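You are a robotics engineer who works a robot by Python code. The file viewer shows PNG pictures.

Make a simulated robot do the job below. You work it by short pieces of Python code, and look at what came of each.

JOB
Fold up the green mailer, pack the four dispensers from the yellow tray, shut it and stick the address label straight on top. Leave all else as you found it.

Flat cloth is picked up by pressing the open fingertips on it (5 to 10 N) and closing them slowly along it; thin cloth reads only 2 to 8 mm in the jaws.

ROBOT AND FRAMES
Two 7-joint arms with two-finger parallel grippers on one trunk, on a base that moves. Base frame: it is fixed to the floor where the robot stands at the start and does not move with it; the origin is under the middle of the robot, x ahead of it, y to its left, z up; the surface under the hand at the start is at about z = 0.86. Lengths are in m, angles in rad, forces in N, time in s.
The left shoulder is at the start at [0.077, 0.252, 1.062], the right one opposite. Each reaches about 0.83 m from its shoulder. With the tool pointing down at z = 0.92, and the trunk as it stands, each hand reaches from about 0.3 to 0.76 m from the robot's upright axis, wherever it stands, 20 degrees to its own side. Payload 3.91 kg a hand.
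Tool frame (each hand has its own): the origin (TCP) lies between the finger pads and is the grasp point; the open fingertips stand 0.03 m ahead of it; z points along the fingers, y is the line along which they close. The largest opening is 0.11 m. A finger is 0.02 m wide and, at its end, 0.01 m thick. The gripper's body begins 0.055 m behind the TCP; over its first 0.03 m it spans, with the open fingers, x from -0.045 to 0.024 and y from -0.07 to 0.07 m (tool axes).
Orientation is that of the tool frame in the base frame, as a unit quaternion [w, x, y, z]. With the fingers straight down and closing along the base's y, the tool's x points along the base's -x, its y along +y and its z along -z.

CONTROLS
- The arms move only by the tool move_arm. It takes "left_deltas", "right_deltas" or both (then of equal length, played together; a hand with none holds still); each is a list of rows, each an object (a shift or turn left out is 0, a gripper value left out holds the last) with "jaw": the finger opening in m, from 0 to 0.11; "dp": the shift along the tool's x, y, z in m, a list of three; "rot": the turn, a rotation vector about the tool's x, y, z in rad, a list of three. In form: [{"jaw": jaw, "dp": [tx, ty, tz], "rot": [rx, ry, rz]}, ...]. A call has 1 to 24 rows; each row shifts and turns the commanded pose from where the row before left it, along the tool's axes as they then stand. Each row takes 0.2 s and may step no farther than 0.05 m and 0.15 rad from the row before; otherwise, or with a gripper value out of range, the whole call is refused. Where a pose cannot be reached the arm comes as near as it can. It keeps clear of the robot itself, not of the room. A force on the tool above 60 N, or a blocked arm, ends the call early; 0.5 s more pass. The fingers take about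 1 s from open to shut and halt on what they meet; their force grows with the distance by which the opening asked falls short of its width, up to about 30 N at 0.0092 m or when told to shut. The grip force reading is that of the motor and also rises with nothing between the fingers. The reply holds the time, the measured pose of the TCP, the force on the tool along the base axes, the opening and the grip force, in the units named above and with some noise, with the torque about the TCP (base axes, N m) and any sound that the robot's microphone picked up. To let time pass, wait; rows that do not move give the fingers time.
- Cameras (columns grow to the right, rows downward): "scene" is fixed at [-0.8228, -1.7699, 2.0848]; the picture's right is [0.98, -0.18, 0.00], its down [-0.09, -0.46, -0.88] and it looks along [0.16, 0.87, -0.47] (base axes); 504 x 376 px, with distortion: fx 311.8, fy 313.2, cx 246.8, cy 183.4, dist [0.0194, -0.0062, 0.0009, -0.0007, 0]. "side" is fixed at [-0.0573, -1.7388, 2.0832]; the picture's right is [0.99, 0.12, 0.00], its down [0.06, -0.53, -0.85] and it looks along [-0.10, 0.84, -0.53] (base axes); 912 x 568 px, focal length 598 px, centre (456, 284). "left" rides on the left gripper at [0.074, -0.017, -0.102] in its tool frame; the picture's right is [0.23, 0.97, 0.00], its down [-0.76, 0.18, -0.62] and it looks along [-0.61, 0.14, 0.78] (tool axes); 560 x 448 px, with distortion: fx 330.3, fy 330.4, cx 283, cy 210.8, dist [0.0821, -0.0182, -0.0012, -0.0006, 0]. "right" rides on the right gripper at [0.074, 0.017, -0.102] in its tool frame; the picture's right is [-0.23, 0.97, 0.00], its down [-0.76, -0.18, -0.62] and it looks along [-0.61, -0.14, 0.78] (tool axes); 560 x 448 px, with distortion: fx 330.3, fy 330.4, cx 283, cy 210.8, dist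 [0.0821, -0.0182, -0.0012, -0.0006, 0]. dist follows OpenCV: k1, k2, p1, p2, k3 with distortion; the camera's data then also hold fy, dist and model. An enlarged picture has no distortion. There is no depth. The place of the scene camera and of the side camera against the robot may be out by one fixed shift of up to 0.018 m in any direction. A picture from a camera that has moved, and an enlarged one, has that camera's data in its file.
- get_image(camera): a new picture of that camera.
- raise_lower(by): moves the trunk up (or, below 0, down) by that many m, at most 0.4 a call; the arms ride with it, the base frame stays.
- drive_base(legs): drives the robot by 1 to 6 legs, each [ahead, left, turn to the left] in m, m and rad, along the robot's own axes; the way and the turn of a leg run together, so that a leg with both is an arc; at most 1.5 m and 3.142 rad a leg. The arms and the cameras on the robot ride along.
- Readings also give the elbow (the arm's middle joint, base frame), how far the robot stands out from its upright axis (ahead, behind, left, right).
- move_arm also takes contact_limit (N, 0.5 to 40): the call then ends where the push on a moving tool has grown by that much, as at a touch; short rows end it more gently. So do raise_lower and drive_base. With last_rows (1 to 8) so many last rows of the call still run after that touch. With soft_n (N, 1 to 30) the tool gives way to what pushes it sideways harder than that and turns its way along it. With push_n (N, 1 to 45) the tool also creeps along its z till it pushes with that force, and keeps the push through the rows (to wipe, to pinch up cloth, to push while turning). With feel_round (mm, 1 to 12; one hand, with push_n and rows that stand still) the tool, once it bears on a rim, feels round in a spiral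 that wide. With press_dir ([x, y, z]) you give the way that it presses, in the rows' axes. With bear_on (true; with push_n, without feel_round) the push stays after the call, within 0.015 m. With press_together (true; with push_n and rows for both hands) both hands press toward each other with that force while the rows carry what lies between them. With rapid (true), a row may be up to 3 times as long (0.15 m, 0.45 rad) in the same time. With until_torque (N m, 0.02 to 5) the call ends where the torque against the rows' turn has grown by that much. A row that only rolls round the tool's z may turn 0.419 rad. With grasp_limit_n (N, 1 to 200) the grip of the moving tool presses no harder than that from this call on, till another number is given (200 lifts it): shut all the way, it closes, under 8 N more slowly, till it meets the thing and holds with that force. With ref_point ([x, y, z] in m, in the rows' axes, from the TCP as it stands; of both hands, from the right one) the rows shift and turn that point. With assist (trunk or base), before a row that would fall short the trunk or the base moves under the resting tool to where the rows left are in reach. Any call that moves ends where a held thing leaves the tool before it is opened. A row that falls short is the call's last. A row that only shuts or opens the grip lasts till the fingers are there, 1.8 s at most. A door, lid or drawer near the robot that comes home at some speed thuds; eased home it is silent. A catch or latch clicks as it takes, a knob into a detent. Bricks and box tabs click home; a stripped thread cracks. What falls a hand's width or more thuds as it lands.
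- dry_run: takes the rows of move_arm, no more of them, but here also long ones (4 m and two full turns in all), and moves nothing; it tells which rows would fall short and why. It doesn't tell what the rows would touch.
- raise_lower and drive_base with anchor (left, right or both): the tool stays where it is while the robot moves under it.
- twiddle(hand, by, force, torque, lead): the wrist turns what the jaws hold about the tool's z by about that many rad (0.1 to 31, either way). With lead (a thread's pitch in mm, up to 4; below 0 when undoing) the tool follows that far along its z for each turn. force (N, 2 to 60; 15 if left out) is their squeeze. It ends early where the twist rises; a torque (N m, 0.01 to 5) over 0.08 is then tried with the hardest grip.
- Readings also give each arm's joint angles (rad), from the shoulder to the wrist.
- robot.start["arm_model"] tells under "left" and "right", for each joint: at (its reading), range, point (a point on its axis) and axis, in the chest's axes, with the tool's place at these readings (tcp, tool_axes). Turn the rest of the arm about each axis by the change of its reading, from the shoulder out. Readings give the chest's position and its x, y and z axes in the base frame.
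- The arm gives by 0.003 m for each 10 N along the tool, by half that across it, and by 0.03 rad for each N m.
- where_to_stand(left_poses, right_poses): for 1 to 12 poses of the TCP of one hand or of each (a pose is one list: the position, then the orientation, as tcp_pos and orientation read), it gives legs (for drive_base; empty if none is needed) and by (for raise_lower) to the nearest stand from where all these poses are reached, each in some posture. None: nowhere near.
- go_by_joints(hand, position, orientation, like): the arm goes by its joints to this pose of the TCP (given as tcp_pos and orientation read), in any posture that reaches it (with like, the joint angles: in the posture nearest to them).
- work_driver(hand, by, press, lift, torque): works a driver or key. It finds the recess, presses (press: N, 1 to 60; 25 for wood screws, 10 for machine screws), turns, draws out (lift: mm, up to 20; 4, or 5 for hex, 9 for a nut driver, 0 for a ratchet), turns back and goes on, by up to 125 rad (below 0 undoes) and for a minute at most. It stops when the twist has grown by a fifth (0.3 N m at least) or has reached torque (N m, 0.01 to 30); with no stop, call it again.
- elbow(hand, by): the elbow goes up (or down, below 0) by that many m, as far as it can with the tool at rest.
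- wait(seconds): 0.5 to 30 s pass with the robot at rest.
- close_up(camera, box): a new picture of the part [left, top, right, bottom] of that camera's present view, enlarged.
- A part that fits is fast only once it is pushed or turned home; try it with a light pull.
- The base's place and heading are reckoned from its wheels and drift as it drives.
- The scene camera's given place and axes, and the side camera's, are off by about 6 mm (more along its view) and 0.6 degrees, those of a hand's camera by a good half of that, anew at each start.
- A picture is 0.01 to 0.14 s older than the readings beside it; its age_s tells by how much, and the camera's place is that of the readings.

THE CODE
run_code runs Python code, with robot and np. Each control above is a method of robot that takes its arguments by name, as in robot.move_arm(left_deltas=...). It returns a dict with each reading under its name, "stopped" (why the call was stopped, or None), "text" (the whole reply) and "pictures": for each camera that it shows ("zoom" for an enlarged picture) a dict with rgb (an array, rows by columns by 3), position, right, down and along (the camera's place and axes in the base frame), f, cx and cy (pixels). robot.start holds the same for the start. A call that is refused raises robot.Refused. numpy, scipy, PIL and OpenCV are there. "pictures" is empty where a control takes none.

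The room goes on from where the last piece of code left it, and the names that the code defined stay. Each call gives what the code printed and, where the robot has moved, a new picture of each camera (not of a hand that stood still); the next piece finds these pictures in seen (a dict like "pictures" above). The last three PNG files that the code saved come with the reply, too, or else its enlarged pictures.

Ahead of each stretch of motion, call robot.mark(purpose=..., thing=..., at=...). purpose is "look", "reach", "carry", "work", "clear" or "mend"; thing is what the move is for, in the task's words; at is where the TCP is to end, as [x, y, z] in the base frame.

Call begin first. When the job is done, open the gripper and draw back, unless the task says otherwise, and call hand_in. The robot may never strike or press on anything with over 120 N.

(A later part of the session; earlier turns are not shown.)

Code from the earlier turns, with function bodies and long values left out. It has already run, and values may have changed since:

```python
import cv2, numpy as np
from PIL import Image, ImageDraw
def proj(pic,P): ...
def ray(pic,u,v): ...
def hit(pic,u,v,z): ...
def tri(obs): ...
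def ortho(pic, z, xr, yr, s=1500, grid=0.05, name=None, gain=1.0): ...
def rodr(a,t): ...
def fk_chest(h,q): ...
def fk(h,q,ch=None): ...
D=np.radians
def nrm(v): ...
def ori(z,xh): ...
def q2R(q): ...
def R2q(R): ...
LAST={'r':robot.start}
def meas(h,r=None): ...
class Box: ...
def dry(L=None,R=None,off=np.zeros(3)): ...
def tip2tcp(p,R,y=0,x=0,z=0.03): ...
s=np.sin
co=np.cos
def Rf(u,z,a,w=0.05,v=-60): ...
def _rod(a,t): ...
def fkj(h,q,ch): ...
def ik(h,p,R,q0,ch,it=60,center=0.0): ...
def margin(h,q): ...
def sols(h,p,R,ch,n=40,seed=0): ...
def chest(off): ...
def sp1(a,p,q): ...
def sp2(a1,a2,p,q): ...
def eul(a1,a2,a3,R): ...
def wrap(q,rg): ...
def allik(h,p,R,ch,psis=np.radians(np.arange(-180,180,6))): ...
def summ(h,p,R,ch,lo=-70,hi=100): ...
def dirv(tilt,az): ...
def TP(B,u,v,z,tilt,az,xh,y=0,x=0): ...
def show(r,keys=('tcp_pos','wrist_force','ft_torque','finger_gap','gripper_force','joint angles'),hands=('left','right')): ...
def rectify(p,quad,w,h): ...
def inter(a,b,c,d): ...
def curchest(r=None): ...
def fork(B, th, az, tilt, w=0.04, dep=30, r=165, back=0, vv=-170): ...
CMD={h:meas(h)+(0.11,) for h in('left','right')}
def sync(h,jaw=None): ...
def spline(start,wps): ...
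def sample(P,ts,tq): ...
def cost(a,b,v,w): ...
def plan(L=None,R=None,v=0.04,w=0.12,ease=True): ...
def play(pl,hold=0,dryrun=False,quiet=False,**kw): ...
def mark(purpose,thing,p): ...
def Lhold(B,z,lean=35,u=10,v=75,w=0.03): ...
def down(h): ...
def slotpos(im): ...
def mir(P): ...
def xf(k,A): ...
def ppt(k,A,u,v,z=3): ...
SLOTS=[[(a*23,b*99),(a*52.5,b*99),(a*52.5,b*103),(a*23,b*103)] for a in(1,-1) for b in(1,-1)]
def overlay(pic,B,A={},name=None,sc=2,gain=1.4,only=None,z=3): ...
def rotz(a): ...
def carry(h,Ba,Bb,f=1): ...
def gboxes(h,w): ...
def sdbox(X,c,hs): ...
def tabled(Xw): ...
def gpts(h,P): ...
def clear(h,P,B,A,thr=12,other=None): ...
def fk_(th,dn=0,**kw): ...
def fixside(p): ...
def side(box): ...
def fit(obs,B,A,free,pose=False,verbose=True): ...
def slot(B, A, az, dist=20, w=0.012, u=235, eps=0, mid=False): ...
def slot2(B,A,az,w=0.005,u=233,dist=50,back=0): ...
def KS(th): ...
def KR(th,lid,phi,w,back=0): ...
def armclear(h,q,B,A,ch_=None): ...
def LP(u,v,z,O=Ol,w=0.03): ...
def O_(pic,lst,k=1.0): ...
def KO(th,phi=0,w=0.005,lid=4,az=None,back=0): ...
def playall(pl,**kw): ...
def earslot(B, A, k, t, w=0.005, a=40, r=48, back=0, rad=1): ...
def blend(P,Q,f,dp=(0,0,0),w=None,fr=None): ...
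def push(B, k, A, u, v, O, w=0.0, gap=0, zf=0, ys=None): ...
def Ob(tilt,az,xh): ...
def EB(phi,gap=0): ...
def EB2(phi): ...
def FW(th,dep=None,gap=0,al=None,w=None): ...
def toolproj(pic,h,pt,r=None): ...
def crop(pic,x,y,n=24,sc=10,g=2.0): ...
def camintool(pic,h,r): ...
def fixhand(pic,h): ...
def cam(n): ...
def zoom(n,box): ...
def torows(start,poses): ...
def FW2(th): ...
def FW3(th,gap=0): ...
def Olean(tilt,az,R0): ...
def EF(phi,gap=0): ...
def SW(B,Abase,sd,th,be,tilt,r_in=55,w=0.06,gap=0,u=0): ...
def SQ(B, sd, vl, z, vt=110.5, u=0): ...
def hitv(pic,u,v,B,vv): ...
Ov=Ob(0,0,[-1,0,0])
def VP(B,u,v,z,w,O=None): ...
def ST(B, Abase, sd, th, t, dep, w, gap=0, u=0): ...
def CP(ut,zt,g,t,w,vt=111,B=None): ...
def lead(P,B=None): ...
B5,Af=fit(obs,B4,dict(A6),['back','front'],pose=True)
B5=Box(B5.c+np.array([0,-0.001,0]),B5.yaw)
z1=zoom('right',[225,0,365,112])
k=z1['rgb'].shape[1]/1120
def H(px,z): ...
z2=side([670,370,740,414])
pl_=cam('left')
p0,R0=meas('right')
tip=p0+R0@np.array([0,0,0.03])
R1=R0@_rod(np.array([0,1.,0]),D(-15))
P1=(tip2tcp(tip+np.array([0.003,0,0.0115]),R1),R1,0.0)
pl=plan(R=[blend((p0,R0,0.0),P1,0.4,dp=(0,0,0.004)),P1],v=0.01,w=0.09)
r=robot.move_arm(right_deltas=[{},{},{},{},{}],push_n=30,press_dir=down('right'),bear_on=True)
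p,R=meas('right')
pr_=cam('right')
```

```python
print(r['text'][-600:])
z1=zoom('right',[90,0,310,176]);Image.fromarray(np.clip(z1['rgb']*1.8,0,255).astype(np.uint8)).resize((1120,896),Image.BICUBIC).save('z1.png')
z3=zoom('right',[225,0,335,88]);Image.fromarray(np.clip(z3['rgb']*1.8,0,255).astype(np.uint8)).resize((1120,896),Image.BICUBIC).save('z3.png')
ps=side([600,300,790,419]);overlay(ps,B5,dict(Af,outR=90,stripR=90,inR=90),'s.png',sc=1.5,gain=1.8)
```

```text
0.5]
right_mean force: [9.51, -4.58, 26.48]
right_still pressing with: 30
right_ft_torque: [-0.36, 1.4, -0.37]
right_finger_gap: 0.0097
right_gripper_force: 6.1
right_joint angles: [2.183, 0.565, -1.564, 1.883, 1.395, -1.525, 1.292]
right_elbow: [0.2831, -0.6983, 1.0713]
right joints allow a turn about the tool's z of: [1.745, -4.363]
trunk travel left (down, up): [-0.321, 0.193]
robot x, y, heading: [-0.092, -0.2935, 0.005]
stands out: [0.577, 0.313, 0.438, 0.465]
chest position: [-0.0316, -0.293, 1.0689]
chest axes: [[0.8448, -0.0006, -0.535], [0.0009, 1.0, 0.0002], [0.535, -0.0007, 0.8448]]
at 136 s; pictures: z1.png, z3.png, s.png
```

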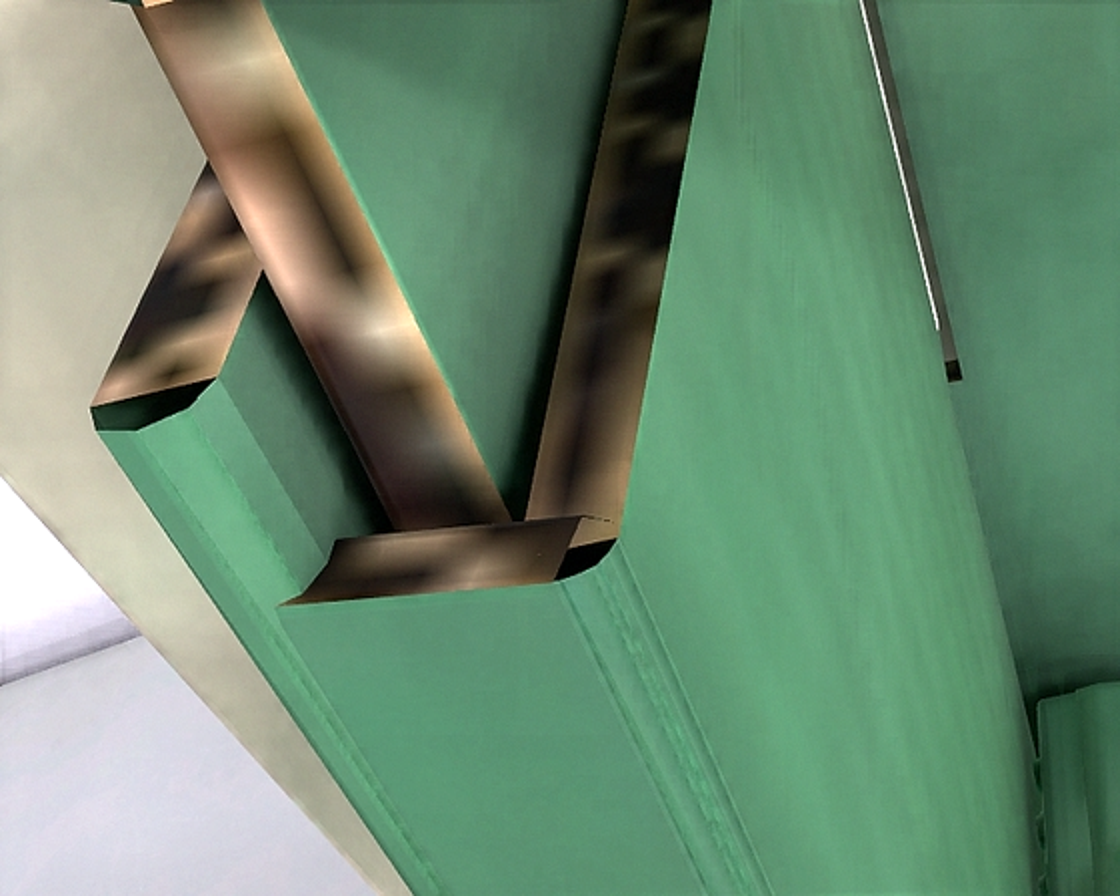

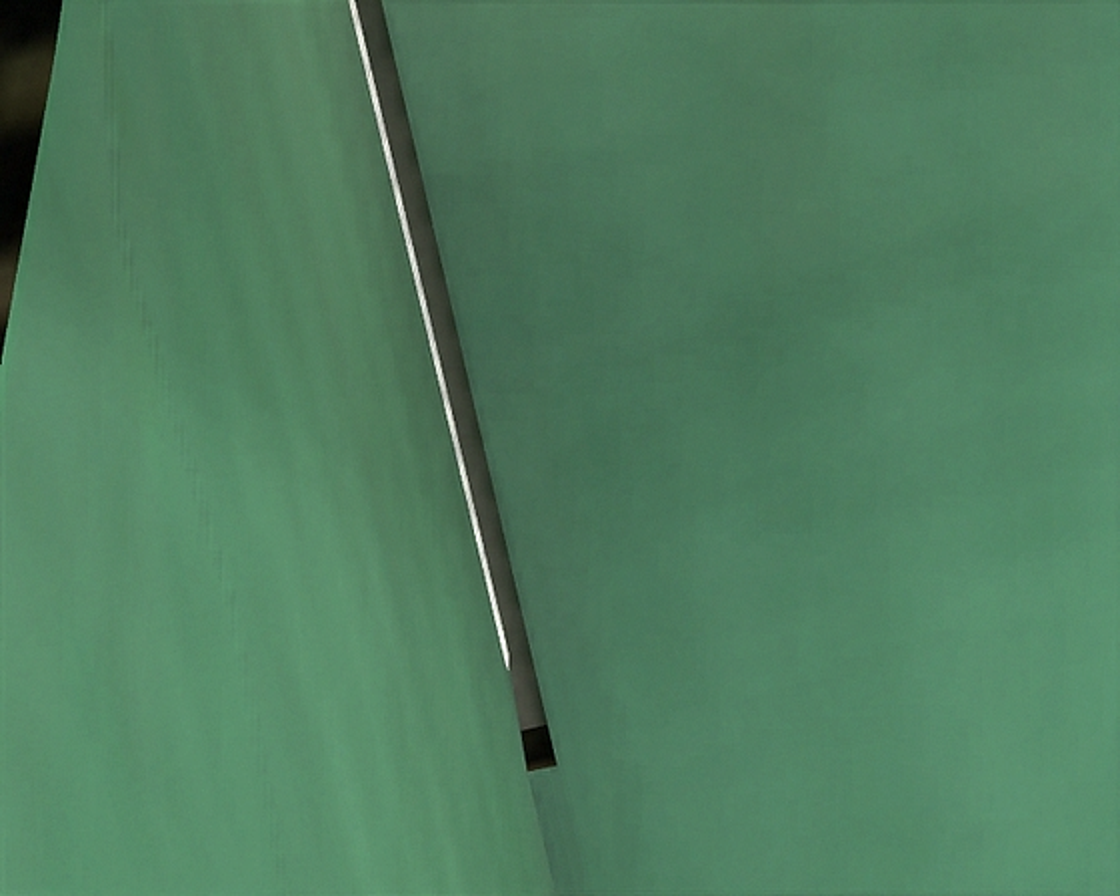

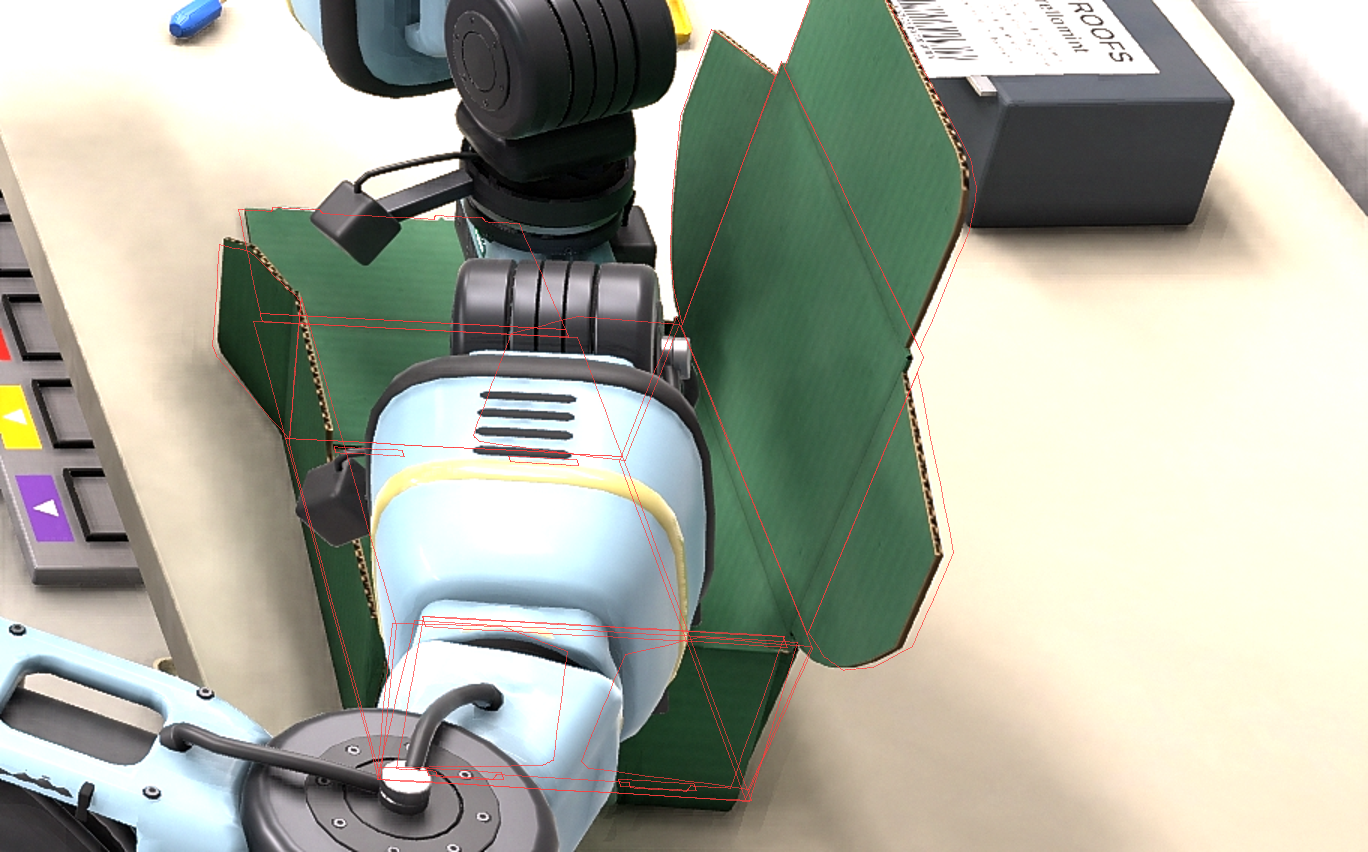

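```python
obs=O_(ps,[('dustL',(261,170,3),(716,30)),('dustR',(261,-170,3),(938,555)),('dustR',(215,-170,3),(900,648)),('lid',(294,-97.5,3),(907,358)),('inL',(-65.5,278.5,3),(245,210)),('outR',(73,-107,0),(733,809)),('front',(-154.5,105,3),(301,293))],1/1.5)+O_(z3,[('base',(-23,-99,3),(556,765))],0.5)
B6,Af=fit(obs,B5,dict(Af,outR=90,stripR=90,inR=90),['back','front'],pose=True)
def hitu(pic,px,B,uu,k=0.5):
    d=B.R.T@ray(pic,(px[0]+.5)*k-.5,(px[1]+.5)*k-.5);o=B.inv(pic['position']);return (o+d*(uu-o[0])/d[0]).round(1)
def hv(pic,px,B,vv,k=0.5): return hitv(pic,(px[0]+.5)*k-.5,(px[1]+.5)*k-.5,B,vv).round(1)
def hz(pic,px,B,z,k=0.5): return B.inv(hit(pic,(px[0]+.5)*k-.5,(px[1]+.5)*k-.5,B.c[2]+z/1000)).round(1)
print('cam',B6.inv(z1['position']))
print('slot far top',hz(z3,(556,765),B6,3),'bottom',hz(z3,(546,727),B6,0),[hz(z3,(508,668),B6,z) for z in(0,1.5,3,4.5,6)])
for n,px in dict(out_o=(92,410),out_i=(215,378),strip_to=(280,604),strip_ti=(555,580),strip_bo=(337,540),strip_bi=(582,516),in_face=(622,525),in_back=(527,518),ear_o=(397,528),ear_i=(512,520),ear0_o=(140,5),ear0_i=(262,0)).items():
    print(n,[hz(z1,px,B6,z)[:2].tolist() for z in(80,83,86,89,92)])
```

```text
{'back': 83.7, 'lid': 1.0, 'earBL': 90.0, 'dustR': 0.0, 'earBR': 90.0, 'front': 86.0, 'earFR': 90.0, 'earFL': -20.0, 'outR': 90.0, 'stripR': 90.0, 'inR': 90.0} [ 0.4244 -0.3017  0.8595] 1.01 res mm [[0.1, 1.3], [-1.0, 0.1], [-2.7, 0.5], [1.9, 1.0], [-1.0, -1.0], [0.4, -0.3], [-0.0, 0.8], [1.8, 1.8]]
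cam [-88.1302 -91.4121 113.0208]
slot far top [ -25.1 -100.2    3. ] bottom [ -24.9 -100.5    0. ] [array([ -27.3, -101.3,    0. ]), array([ -28.1, -101.2,    1.5]), array([ -28.9, -101.1,    3. ]), array([ -29.8, -100.9,    4.5]), array([ -30.6, -100.8,    6. ])]
out_o [[-72.8, -111.4], [-74.2, -109.6], [-75.6, -107.8], [-77.0, -105.9], [-78.4, -104.1]]
out_i [[-72.9, -108.6], [-74.2, -107.1], [-75.6, -105.5], [-77.0, -103.9], [-78.4, -102.4]]
strip_to [[-67.6, -110.2], [-69.5, -108.5], [-71.4, -106.8], [-73.2, -105.1], [-75.1, -103.4]]
strip_ti [[-66.7, -104.0], [-68.7, -102.9], [-70.6, -101.7], [-72.5, -100.6], [-74.5, -99.4]]
strip_bo [[-68.8, -108.2], [-70.6, -106.6], [-72.3, -105.1], [-74.1, -103.6], [-75.8, -102.1]]
strip_bi [[-68.1, -102.8], [-69.9, -101.8], [-71.7, -100.7], [-73.6, -99.7], [-75.4, -98.7]]
in_face [[-67.7, -102.1], [-69.5, -101.1], [-71.4, -100.1], [-73.3, -99.2], [-75.1, -98.2]]
in_back [[-68.4, -104.0], [-70.1, -102.8], [-71.9, -101.7], [-73.7, -100.5], [-75.5, -99.4]]
ear_o [[-68.8, -106.8], [-70.6, -105.4], [-72.3, -104.0], [-74.1, -102.6], [-75.8, -101.2]]
ear_i [[-68.4, -104.3], [-70.2, -103.1], [-72.0, -102.0], [-73.8, -100.8], [-75.6, -99.6]]
ear0_o [[-79.2, -106.2], [-80.1, -104.8], [-80.9, -103.5], [-81.7, -102.2], [-82.5, -100.8]]
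ear0_i [[-78.8, -104.2], [-79.7, -103.0], [-80.5, -101.8], [-81.4, -100.7], [-82.2, -99.5]]
at 136 s; pictures: none, as the robot has not moved
```

```python
LOG=[]
_show=show
def show(r,**k):
    LOG.append(r['text']);_show(r,**k)
mark('work','top of the right inner wall',meas('right')[0]+np.array([0.008,0,0.004]))
rows=[{'jaw':0.014,'rot':[0,-0.02,0]},{'rot':[0,-0.045,0]},{'rot':[0,-0.045,0]},{'rot':[0,-0.02,0]},{},{}]
dn=CMD['right'][1].T@np.array([0,0,-1.])
r=robot.move_arm(right_deltas=rows,push_n=36,press_dir=[float(a) for a in dn],ref_point=[0.024,0,-0.056],bear_on=True);show(r);sync('right',0.014)
print(r['text'])
p,R=meas('right');print(B6.inv(p+R@np.array([0.024,0,-0.055])),B6.inv(p+R@np.array([0.01,0,0.03])))
z1=zoom('right',[90,0,370,224]);Image.fromarray(np.clip(z1['rgb']*1.8,0,255).astype(np.uint8)).resize((1120,896),Image.BICUBIC).save('z1.png')
```

```text
t 137.8 stopped: None
  left [0.4482, -0.1991, 0.8928] [1.4, -0.5, 19.8] [0.06, 0.14, -0.07] 0.0023 29.9 [2.019, 0.449, -1.349, 1.693, 1.379, -1.716, 1.225]
  right [0.4375, -0.4054, 0.9007] [8.2, -3.6, 37.3] [-0.05, 2.09, 0.12] 0.0146 1.5 [2.182, 0.586, -1.567, 1.946, 1.278, -1.485, 1.337]
  >> right joints allow a turn about the tool's z of: [1.92, -4.538] | heard: click, click
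time_s: 137.8
left_tcp_pos: [0.4482, -0.1991, 0.8928]
left_orientation: [0.056, -0.008, 0.998, 0.001]
left_wrist_force: [1.4, -0.5, 19.8]
left_mean force: [1.04, -1.09, 19.62]
left_still pressing with: 20
left_ft_torque: [0.06, 0.14, -0.07]
left_finger_gap: 0.0023
left_gripper_force: 29.9
left_joint angles: [2.019, 0.449, -1.349, 1.693, 1.379, -1.716, 1.225]
left_elbow: [0.2982, 0.0763, 1.0281]
right_tcp_pos: [0.4375, -0.4054, 0.9007]
right_orientation: [0.175, -0.018, 0.984, 0.01]
right_wrist_force: [8.2, -3.6, 37.3]
right_mean force: [7.32, -3.47, 36.36]
right_still pressing with: 36
right_ft_torque: [-0.05, 2.09, 0.12]
right_finger_gap: 0.0146
right_gripper_force: 1.5
right_joint angles: [2.182, 0.586, -1.567, 1.946, 1.278, -1.485, 1.337]
right_elbow: [0.2813, -0.7052, 1.0728]
right joints allow a turn about the tool's z of: [1.92, -4.538]
trunk travel left (down, up): [-0.321, 0.193]
robot x, y, heading: [-0.092, -0.2935, 0.003]
stands out: [0.577, 0.314, 0.439, 0.472]
chest position: [-0.032, -0.293, 1.0689]
chest axes: [[0.845, -0.0007, -0.5347], [0.0009, 1.0, 0.0002], [0.5347, -0.0007, 0.845]]
heard: click, click
[ -30.216  -105.3444   84.5379] [  12.2206 -103.4317    9.5948]
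at 138 s; pictures: scene, right, side, z1.png
```

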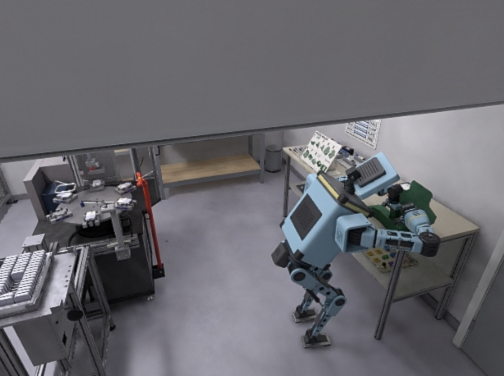

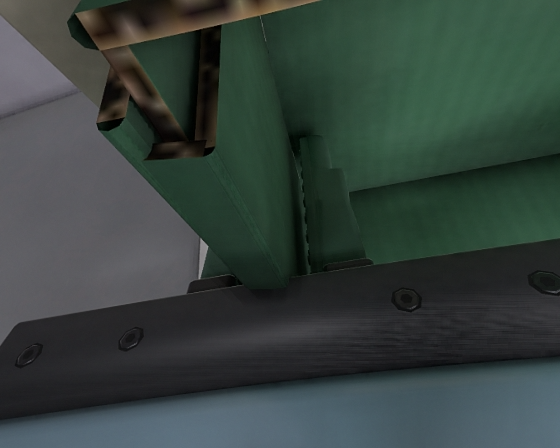

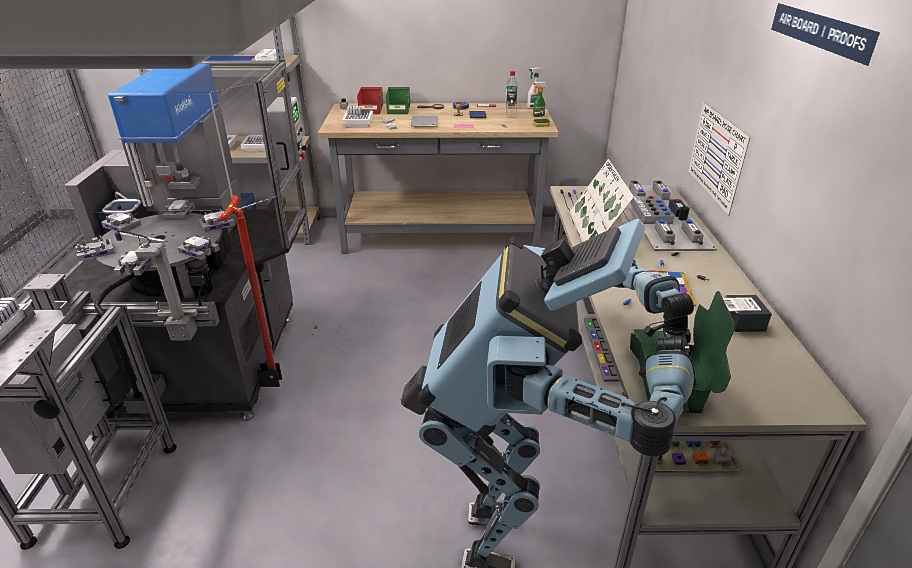

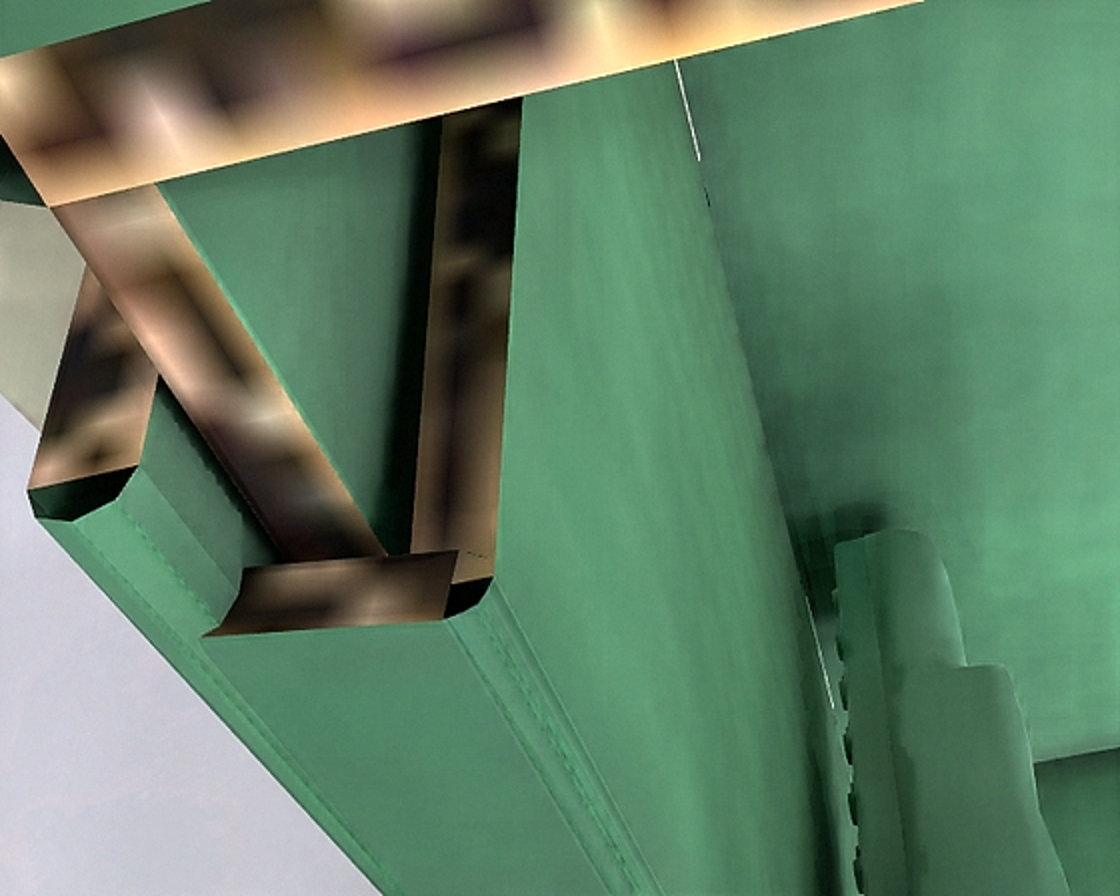

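```python
ps=side([600,300,790,419])
A7=dict(Af,outR=90,stripR=88,inR=92,back=84,front=86)
overlay(ps,B6,A7,'s.png',sc=1.5,gain=1.8)
def cmd_from_load(h,r=None):
    r=r or LAST['r'];p,R=meas(h,r);F=np.array(r.get(h+'_mean force',r[h+'_wrist_force']));T=np.array(r[h+'_ft_torque'])
    f=R.T@F;d=R@(f*np.array([0.00015,0.00015,0.0003]))
    n=np.linalg.norm(T)
    return p-d,(_rod(T/n,-0.03*n)@R if n>0.3 else R)
def BE(B,phi,tilt,az,w,a=48,r=42,gap=0):
    Aa=dict(A7,earBL=phi);O=Ob(tilt,az,[-co(D(az)),-s(D(az)),0])
    return push(B,'earBL',Aa,73+r,103.5+a,O,w=w,gap=gap,ys=1),Aa
PR=(*meas('right'),0.009)
for a in [(92,10,0,0.014,52,16),(105,17,-8,0.028,50,30),(122,25,-18,0.032,48,40),(138,31,-27,0.032,47,43),(151,34,-32,0.032,46,43)]:
    P,Aa=BE(B6,*a);print(a,B6.inv(P[0]).round(0),clear('left',P,B6,Aa,other=PR))
def FE(B,phi,gap=0,r=30,a=52):
    Aa=dict(A7,earFL=phi,earBL=82)
    O=Olean(np.interp(phi,[0,90,150],[20,20,17]),np.interp(phi,[-20,0,90,150],[15,-5,-88,-138]),Ov)
    return push(B,'earFL',Aa,-73-r,103.5+a,O,gap=gap),Aa
for ph in(-20,10,45,80,115,150):
    P,Aa=FE(B6,ph);print(ph,B6.inv(P[0]).round(0),clear('left',P,B6,Aa,other=PR))
```

```text
(92, 10, 0, 0.014, 52, 16) [18. 97. 52.] f+/earBL 0, f-/earBL 10
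(105, 17, -8, 0.028, 50, 30) [14. 82. 65.] f+/earBL 1
(122, 25, -18, 0.032, 48, 40) [12. 72. 73.] f+/earBL 1, hands 36
(138, 31, -27, 0.032, 47, 43) [15. 64. 74.] f+/earBL 0, hands 37
(151, 34, -32, 0.032, 46, 43) [22. 59. 72.] cam/earFL 9, f+/earBL 1, hands 36
-20 [-116.  145.   57.] f+/earFL 1, f-/earFL 4
10 [-88. 159.  59.] f+/earFL 2, f-/earFL 1
45 [-56. 158.  61.] f+/earFL 7, f-/earFL 1
80 [-28. 135.  63.] f+/earFL 9, f-/earFL 0
115 [-19. 103.  64.] f+/earFL 9, f-/earFL 1
150 [-30.  71.  63.] f+/earFL 5, f-/earFL 0
at 138 s; pictures: s.png
```

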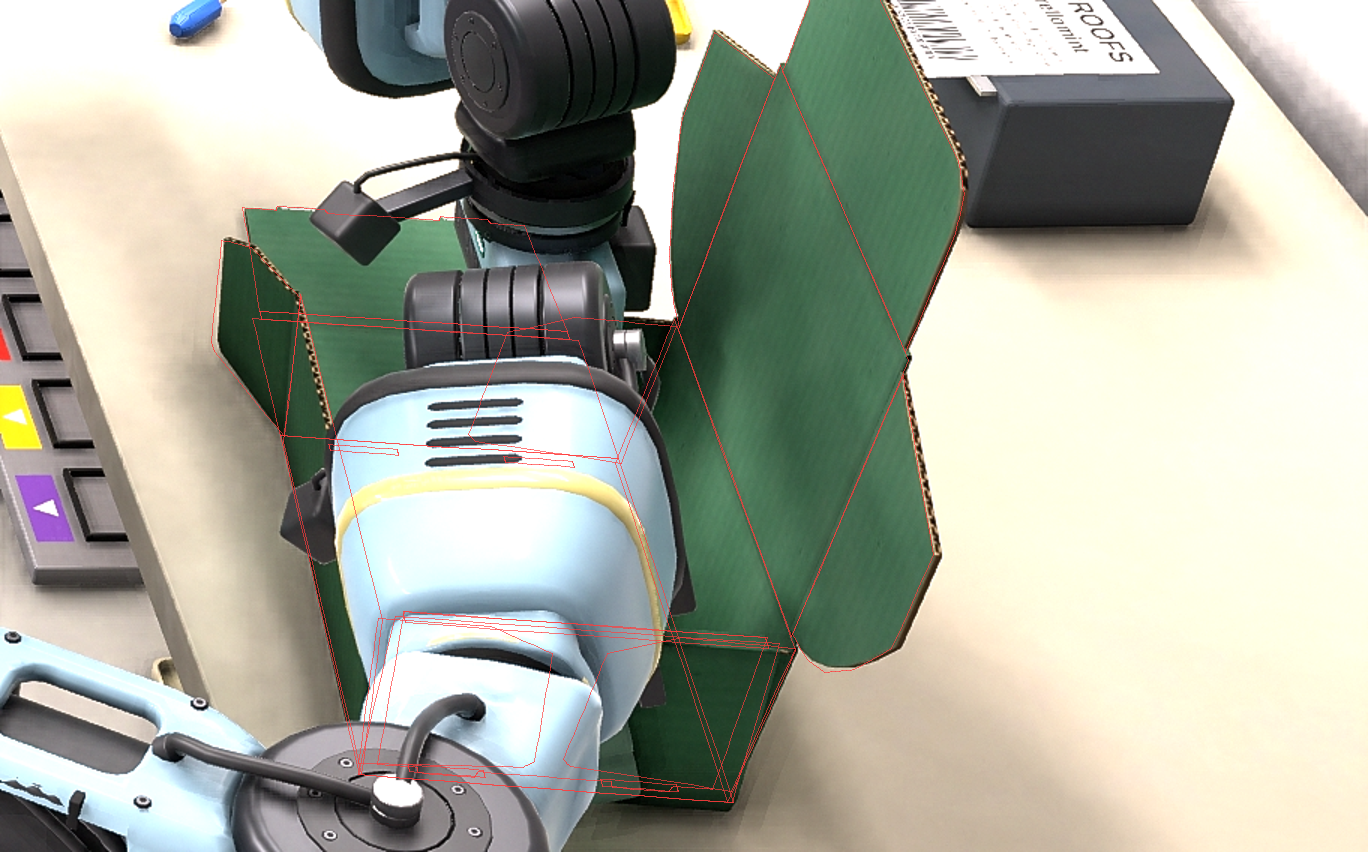

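```python
mark('work','green mailer, held at its right wall',meas('right')[0])
r=robot.move_arm(right_deltas=[{'jaw':0.0},{}],push_n=30,press_dir=down('right'),grasp_limit_n=22,bear_on=True);show(r);sync('right',0.0)
p,R=cmd_from_load('left');CMD['left']=(p,meas('left')[1],0.0)
W=[BE(B6,*a)[0] for a in [(91,9,0,0.014,52,14),(104,17,-8,0.028,50,30),(122,25,-18,0.032,48,43),(138,31,-27,0.032,47,48),(152,33,-31,0.032,46,49)]]
pl=plan(L=W,v=0.014,w=0.08);print(len(pl['left']),[round(P[2]*1000) for P in pl['left']])
print(play(pl,dryrun=True))
# open first, in the same call, so the ear is free before the hand rises
P0=CMD['left'];pl['left']=[(P0[0]+np.array([0,-0.002,0.005]),P0[1],0.008)]+[(a,b,max(c,0.008)) for a,b,c in pl['left'][1:]]
mark('work','left back ear of the green mailer',W[-1][0])
r=play(pl)
ps=side([600,300,790,419]);pl_=cam('left')
Aa=dict(A7,earBL=152);overlay(ps,B6,Aa,'s.png',sc=1.5,gain=1.8);overlay(pl_,B6,Aa,'l.png',sc=2,gain=1.6)
```

```text
t 139.1 stopped: None
  left [0.4482, -0.1991, 0.8928] [-0.2, -0.3, 19.5] [0.06, 0.13, -0.04] 0.0023 30.4 [2.019, 0.449, -1.349, 1.695, 1.379, -1.716, 1.225]
  right [0.4375, -0.4072, 0.8987] [7.7, -6.5, 32.1] [-0.3, 1.74, -0.2] 0.0094 18.1 [2.183, 0.585, -1.571, 1.948, 1.274, -1.497, 1.346]
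  >> right joints allow a turn about the tool's z of: [1.92, -4.363]
12 [4, 11, 17, 23, 28, 29, 31, 32, 32, 32, 32, 32]
every row is in reach
t 142.5 stopped: None
  left [0.4467, -0.2415, 0.9339] [-0.6, 0.4, 1.2] [0.08, -0.06, 0.04] 0.0319 0.1 [2.021, 0.536, -1.335, 1.976, 1.108, -1.412, 0.901]
  right [0.4367, -0.4064, 0.8996] [3.5, -4.4, 28.6] [-0.18, 1.37, 0.02] 0.0093 17.7 [2.18, 0.585, -1.573, 1.951, 1.271, -1.491, 1.34]
  >> left joints allow a turn about the tool's z of: [4.014, -2.618]
  err left [-0.1  2.  -4.1] [-0.   0.5  0.3]
at 143 s; pictures: scene, right, left, side, s.png, l.png
```

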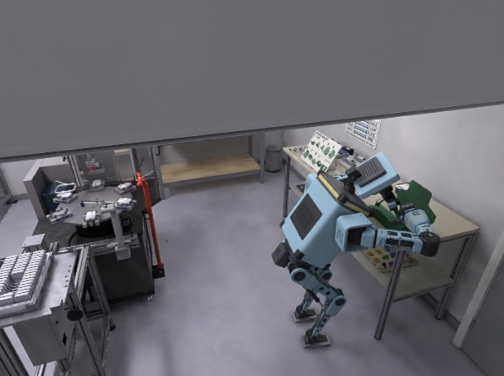

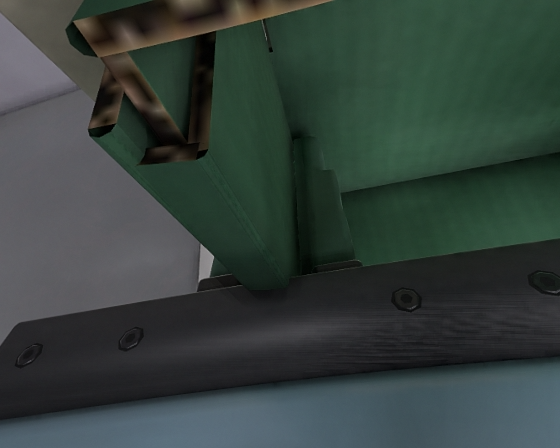

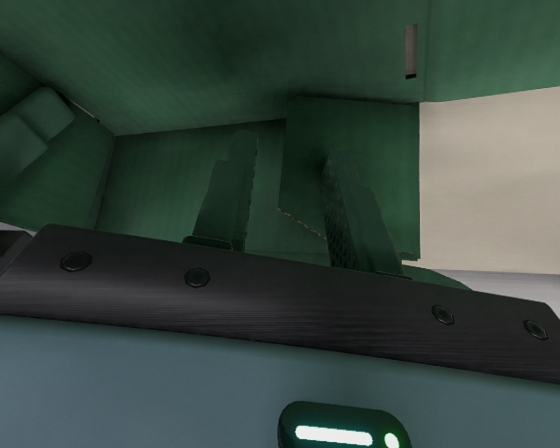

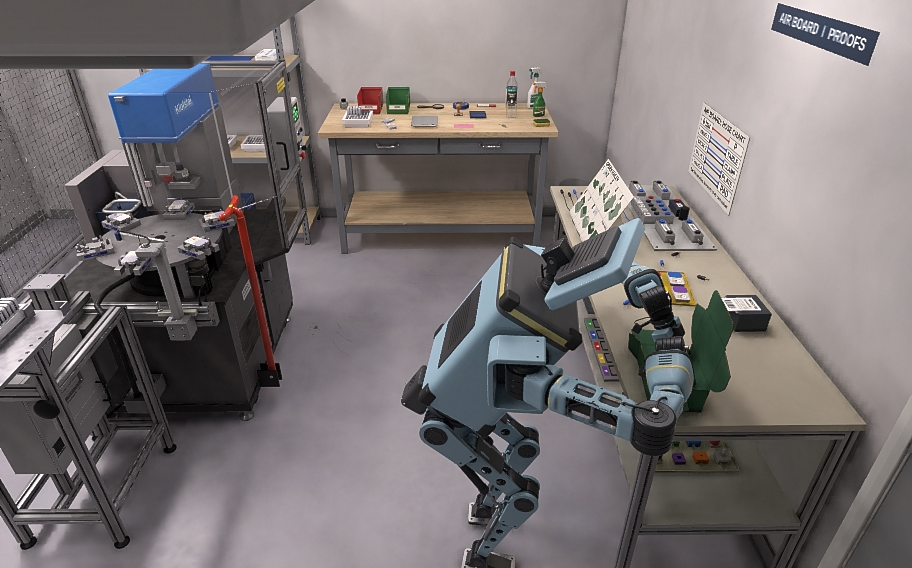

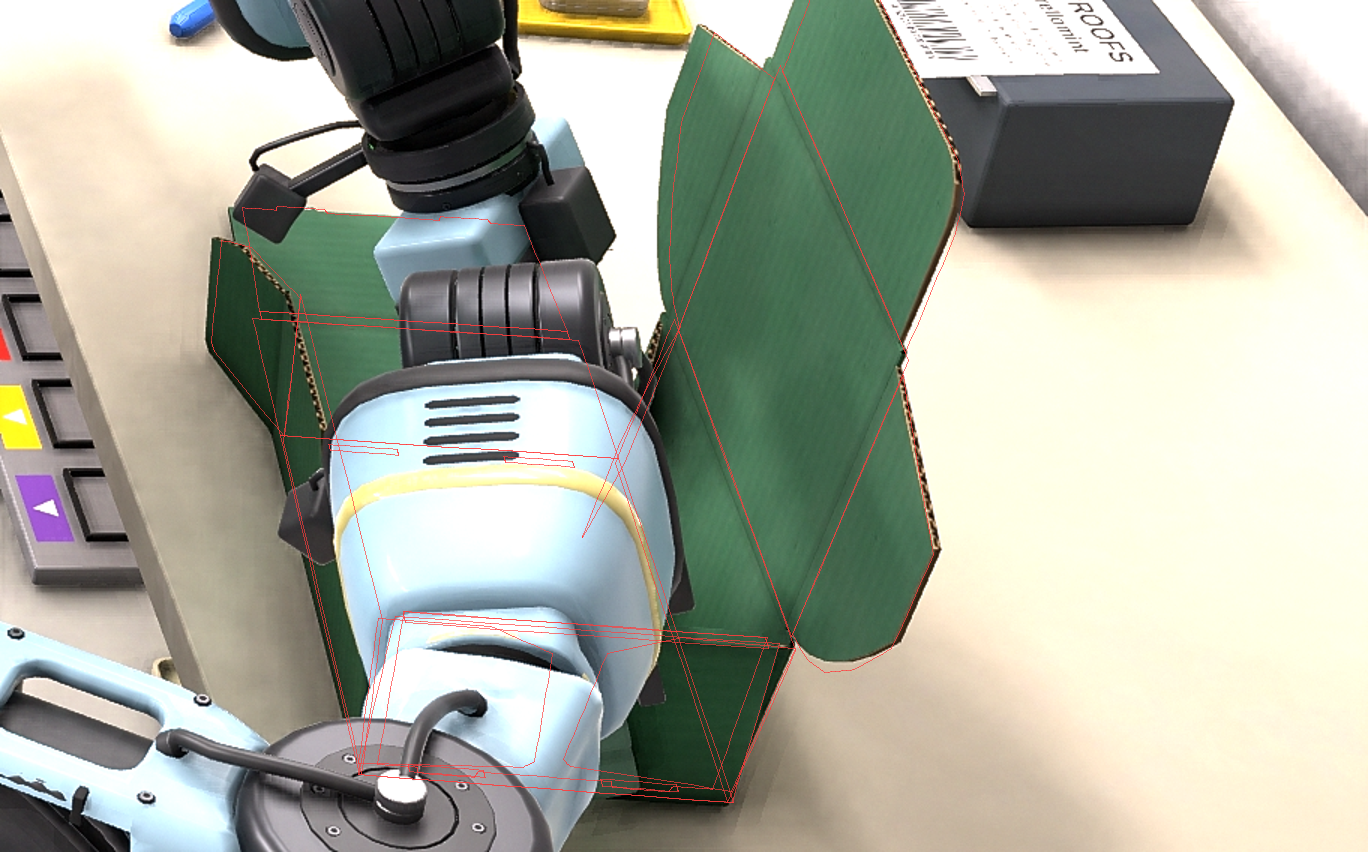

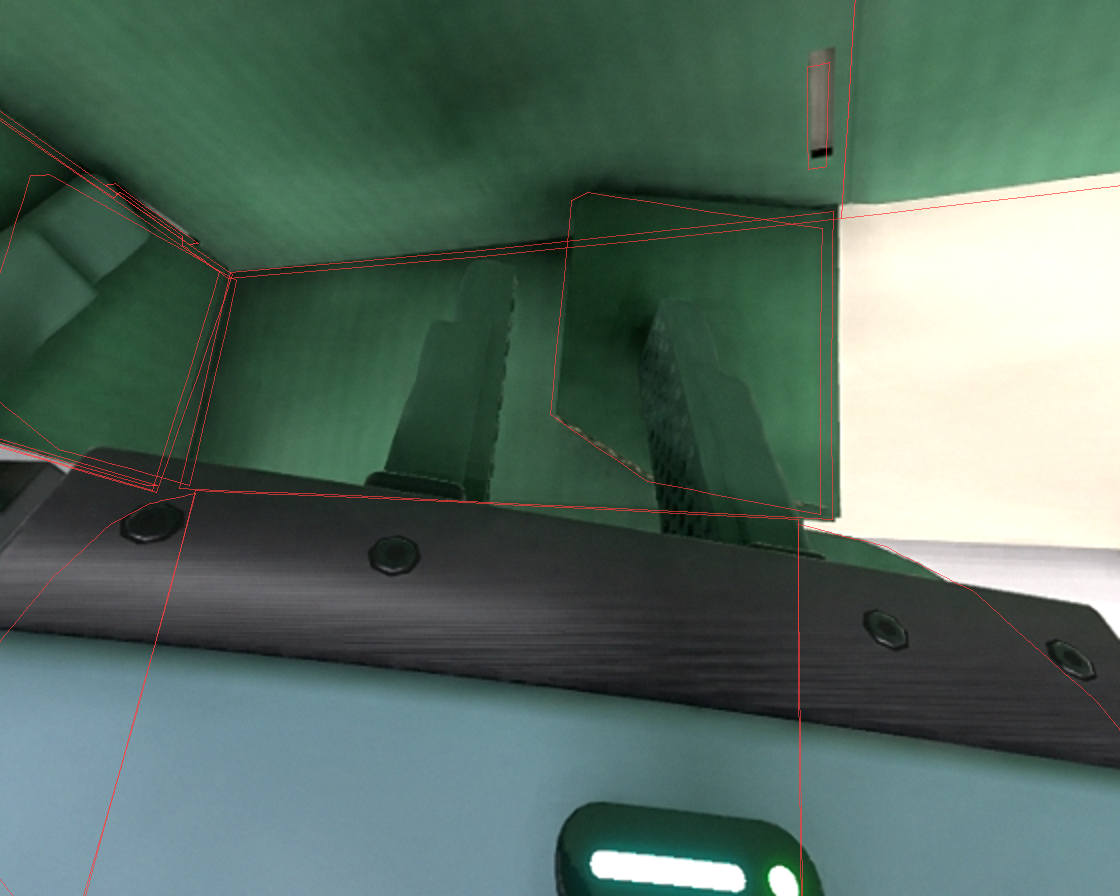

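```python
obs=O_(ps,[('dustL',(261,170,3),(702,26)),('dustR',(261,-170,3),(936,549)),('dustR',(215,-170,3),(897,641)),('lid',(294,-97.5,3),(902,352)),('inL',(-65.5,278.5,3),(229,208)),('outR',(73,-107,0),(729,803)),('front',(-154.5,105,3),(289,291))],1/1.5)+O_(pl_,[('base',(52.5,99,3),(811,159)),('base',(23,103,3),(835,48)),('back',(154.5,105,3),(840,518))],0.5)
B7,A7=fit(obs,B6,A7,['back','front'],pose=True)
sync('left');PR=(*meas('right'),0.009)
Aa=dict(A7,earBL=82)
W0=[BE(B7,130,27,-24,0.03,50,58,gap=8)[0],VP(B7,-20,105,92,0.012,Olean(20,-5,Ov)),VP(B7,-90,132,98,0.0,Olean(20,10,Ov)),VP(B7,-124,138,72,0.0,Olean(20,15,Ov)),FE(B7,-20,gap=5,r=38)[0]]
for P in W0: print(B7.inv(P[0]).round(0),clear('left',P,B7,Aa,other=PR))
W1=[FE(B7,ph,r=rr)[0] for ph,rr in((-8,34),(20,32),(50,30),(80,30),(115,30),(140,30),(153,30))]
pl=plan(L=W0,v=0.035);print([clear('left',P,B7,Aa,thr=6) for P in pl['left']]);print(play(plan(L=W0+W1),dryrun=True))
mark('reach','left front ear of the green mailer',W0[-1][0])
r=play(pl)
mark('work','left front ear of the green mailer',W1[-1][0])
r=play(plan(L=W1,v=0.018,w=0.09))
ps=side([600,300,790,419]);pl_=cam('left')
Aa=dict(A7,earBL=82,earFL=152);overlay(ps,B7,Aa,'s.png',sc=1.5,gain=1.8);overlay(pl_,B7,Aa,'l.png',sc=2,gain=1.6)
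```

```text
{'back': 84.1, 'lid': 1.0, 'earBL': 90.0, 'dustR': 0.0, 'earBR': 90.0, 'front': 84.8, 'earFR': 90.0, 'earFL': -20.0, 'outR': 90.0, 'stripR': 88.0, 'inR': 92.0} [ 0.4227 -0.3007  0.8595] 1.99 res mm [[-0.3, 1.2], [-0.7, 0.6], [-1.7, 1.4], [1.8, 1.5], [0.1, -0.4], [1.7, 0.5], [0.0, 1.7], [1.6, -0.2], [0.6, -0.4], [1.0, -0.3]]
[ 8. 73. 91.] f+/earBL 9
[-30. 106. 120.] 
[-100.  130.  126.] 
[-134.  135.  100.] 
[-122.  143.   64.] f+/earFL 6, f-/earFL 9
['', '', '', '', '', '', '', '', '', '', 'f+/earFL 6']
every row is in reach
t 145.9 stopped: None
  left [0.2958, -0.1619, 0.9243] [0.0, -0.4, -0.1] [0.0, 0.01, 0.04] 0.0 22.7 [2.314, 0.614, -1.585, 2.403, 1.431, -1.691, 1.801]
  right [0.4366, -0.4062, 0.8996] [3.9, -3.0, 30.9] [-0.21, 1.48, 0.0] 0.0093 17.8 [2.176, 0.585, -1.569, 1.951, 1.269, -1.491, 1.34]
  >> left joints allow a turn about the tool's z of: [4.712, -1.222]
  err left [-0.3 -0.1  0.5] [-0.   0.1 -0.4]
t 148.7 stopped: None
  left [0.389, -0.2324, 0.9235] [0.3, 1.2, 0.2] [0.03, 0.01, 0.02] 0.0 23.4 [2.185, 0.471, -1.51, 1.688, 1.895, -1.529, 1.258]
  right [0.4365, -0.4061, 0.8996] [3.0, -2.9, 29.0] [-0.17, 1.47, -0.02] 0.0093 17.1 [2.176, 0.585, -1.571, 1.951, 1.267, -1.491, 1.342]
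  >> left joints allow a turn about the tool's z of: [4.189, -2.269]
  err left [1.9 0.2 0.7] [ 0.2 -0.1 -0. ]
at 149 s; pictures: scene, left, side, s.png, l.png
```

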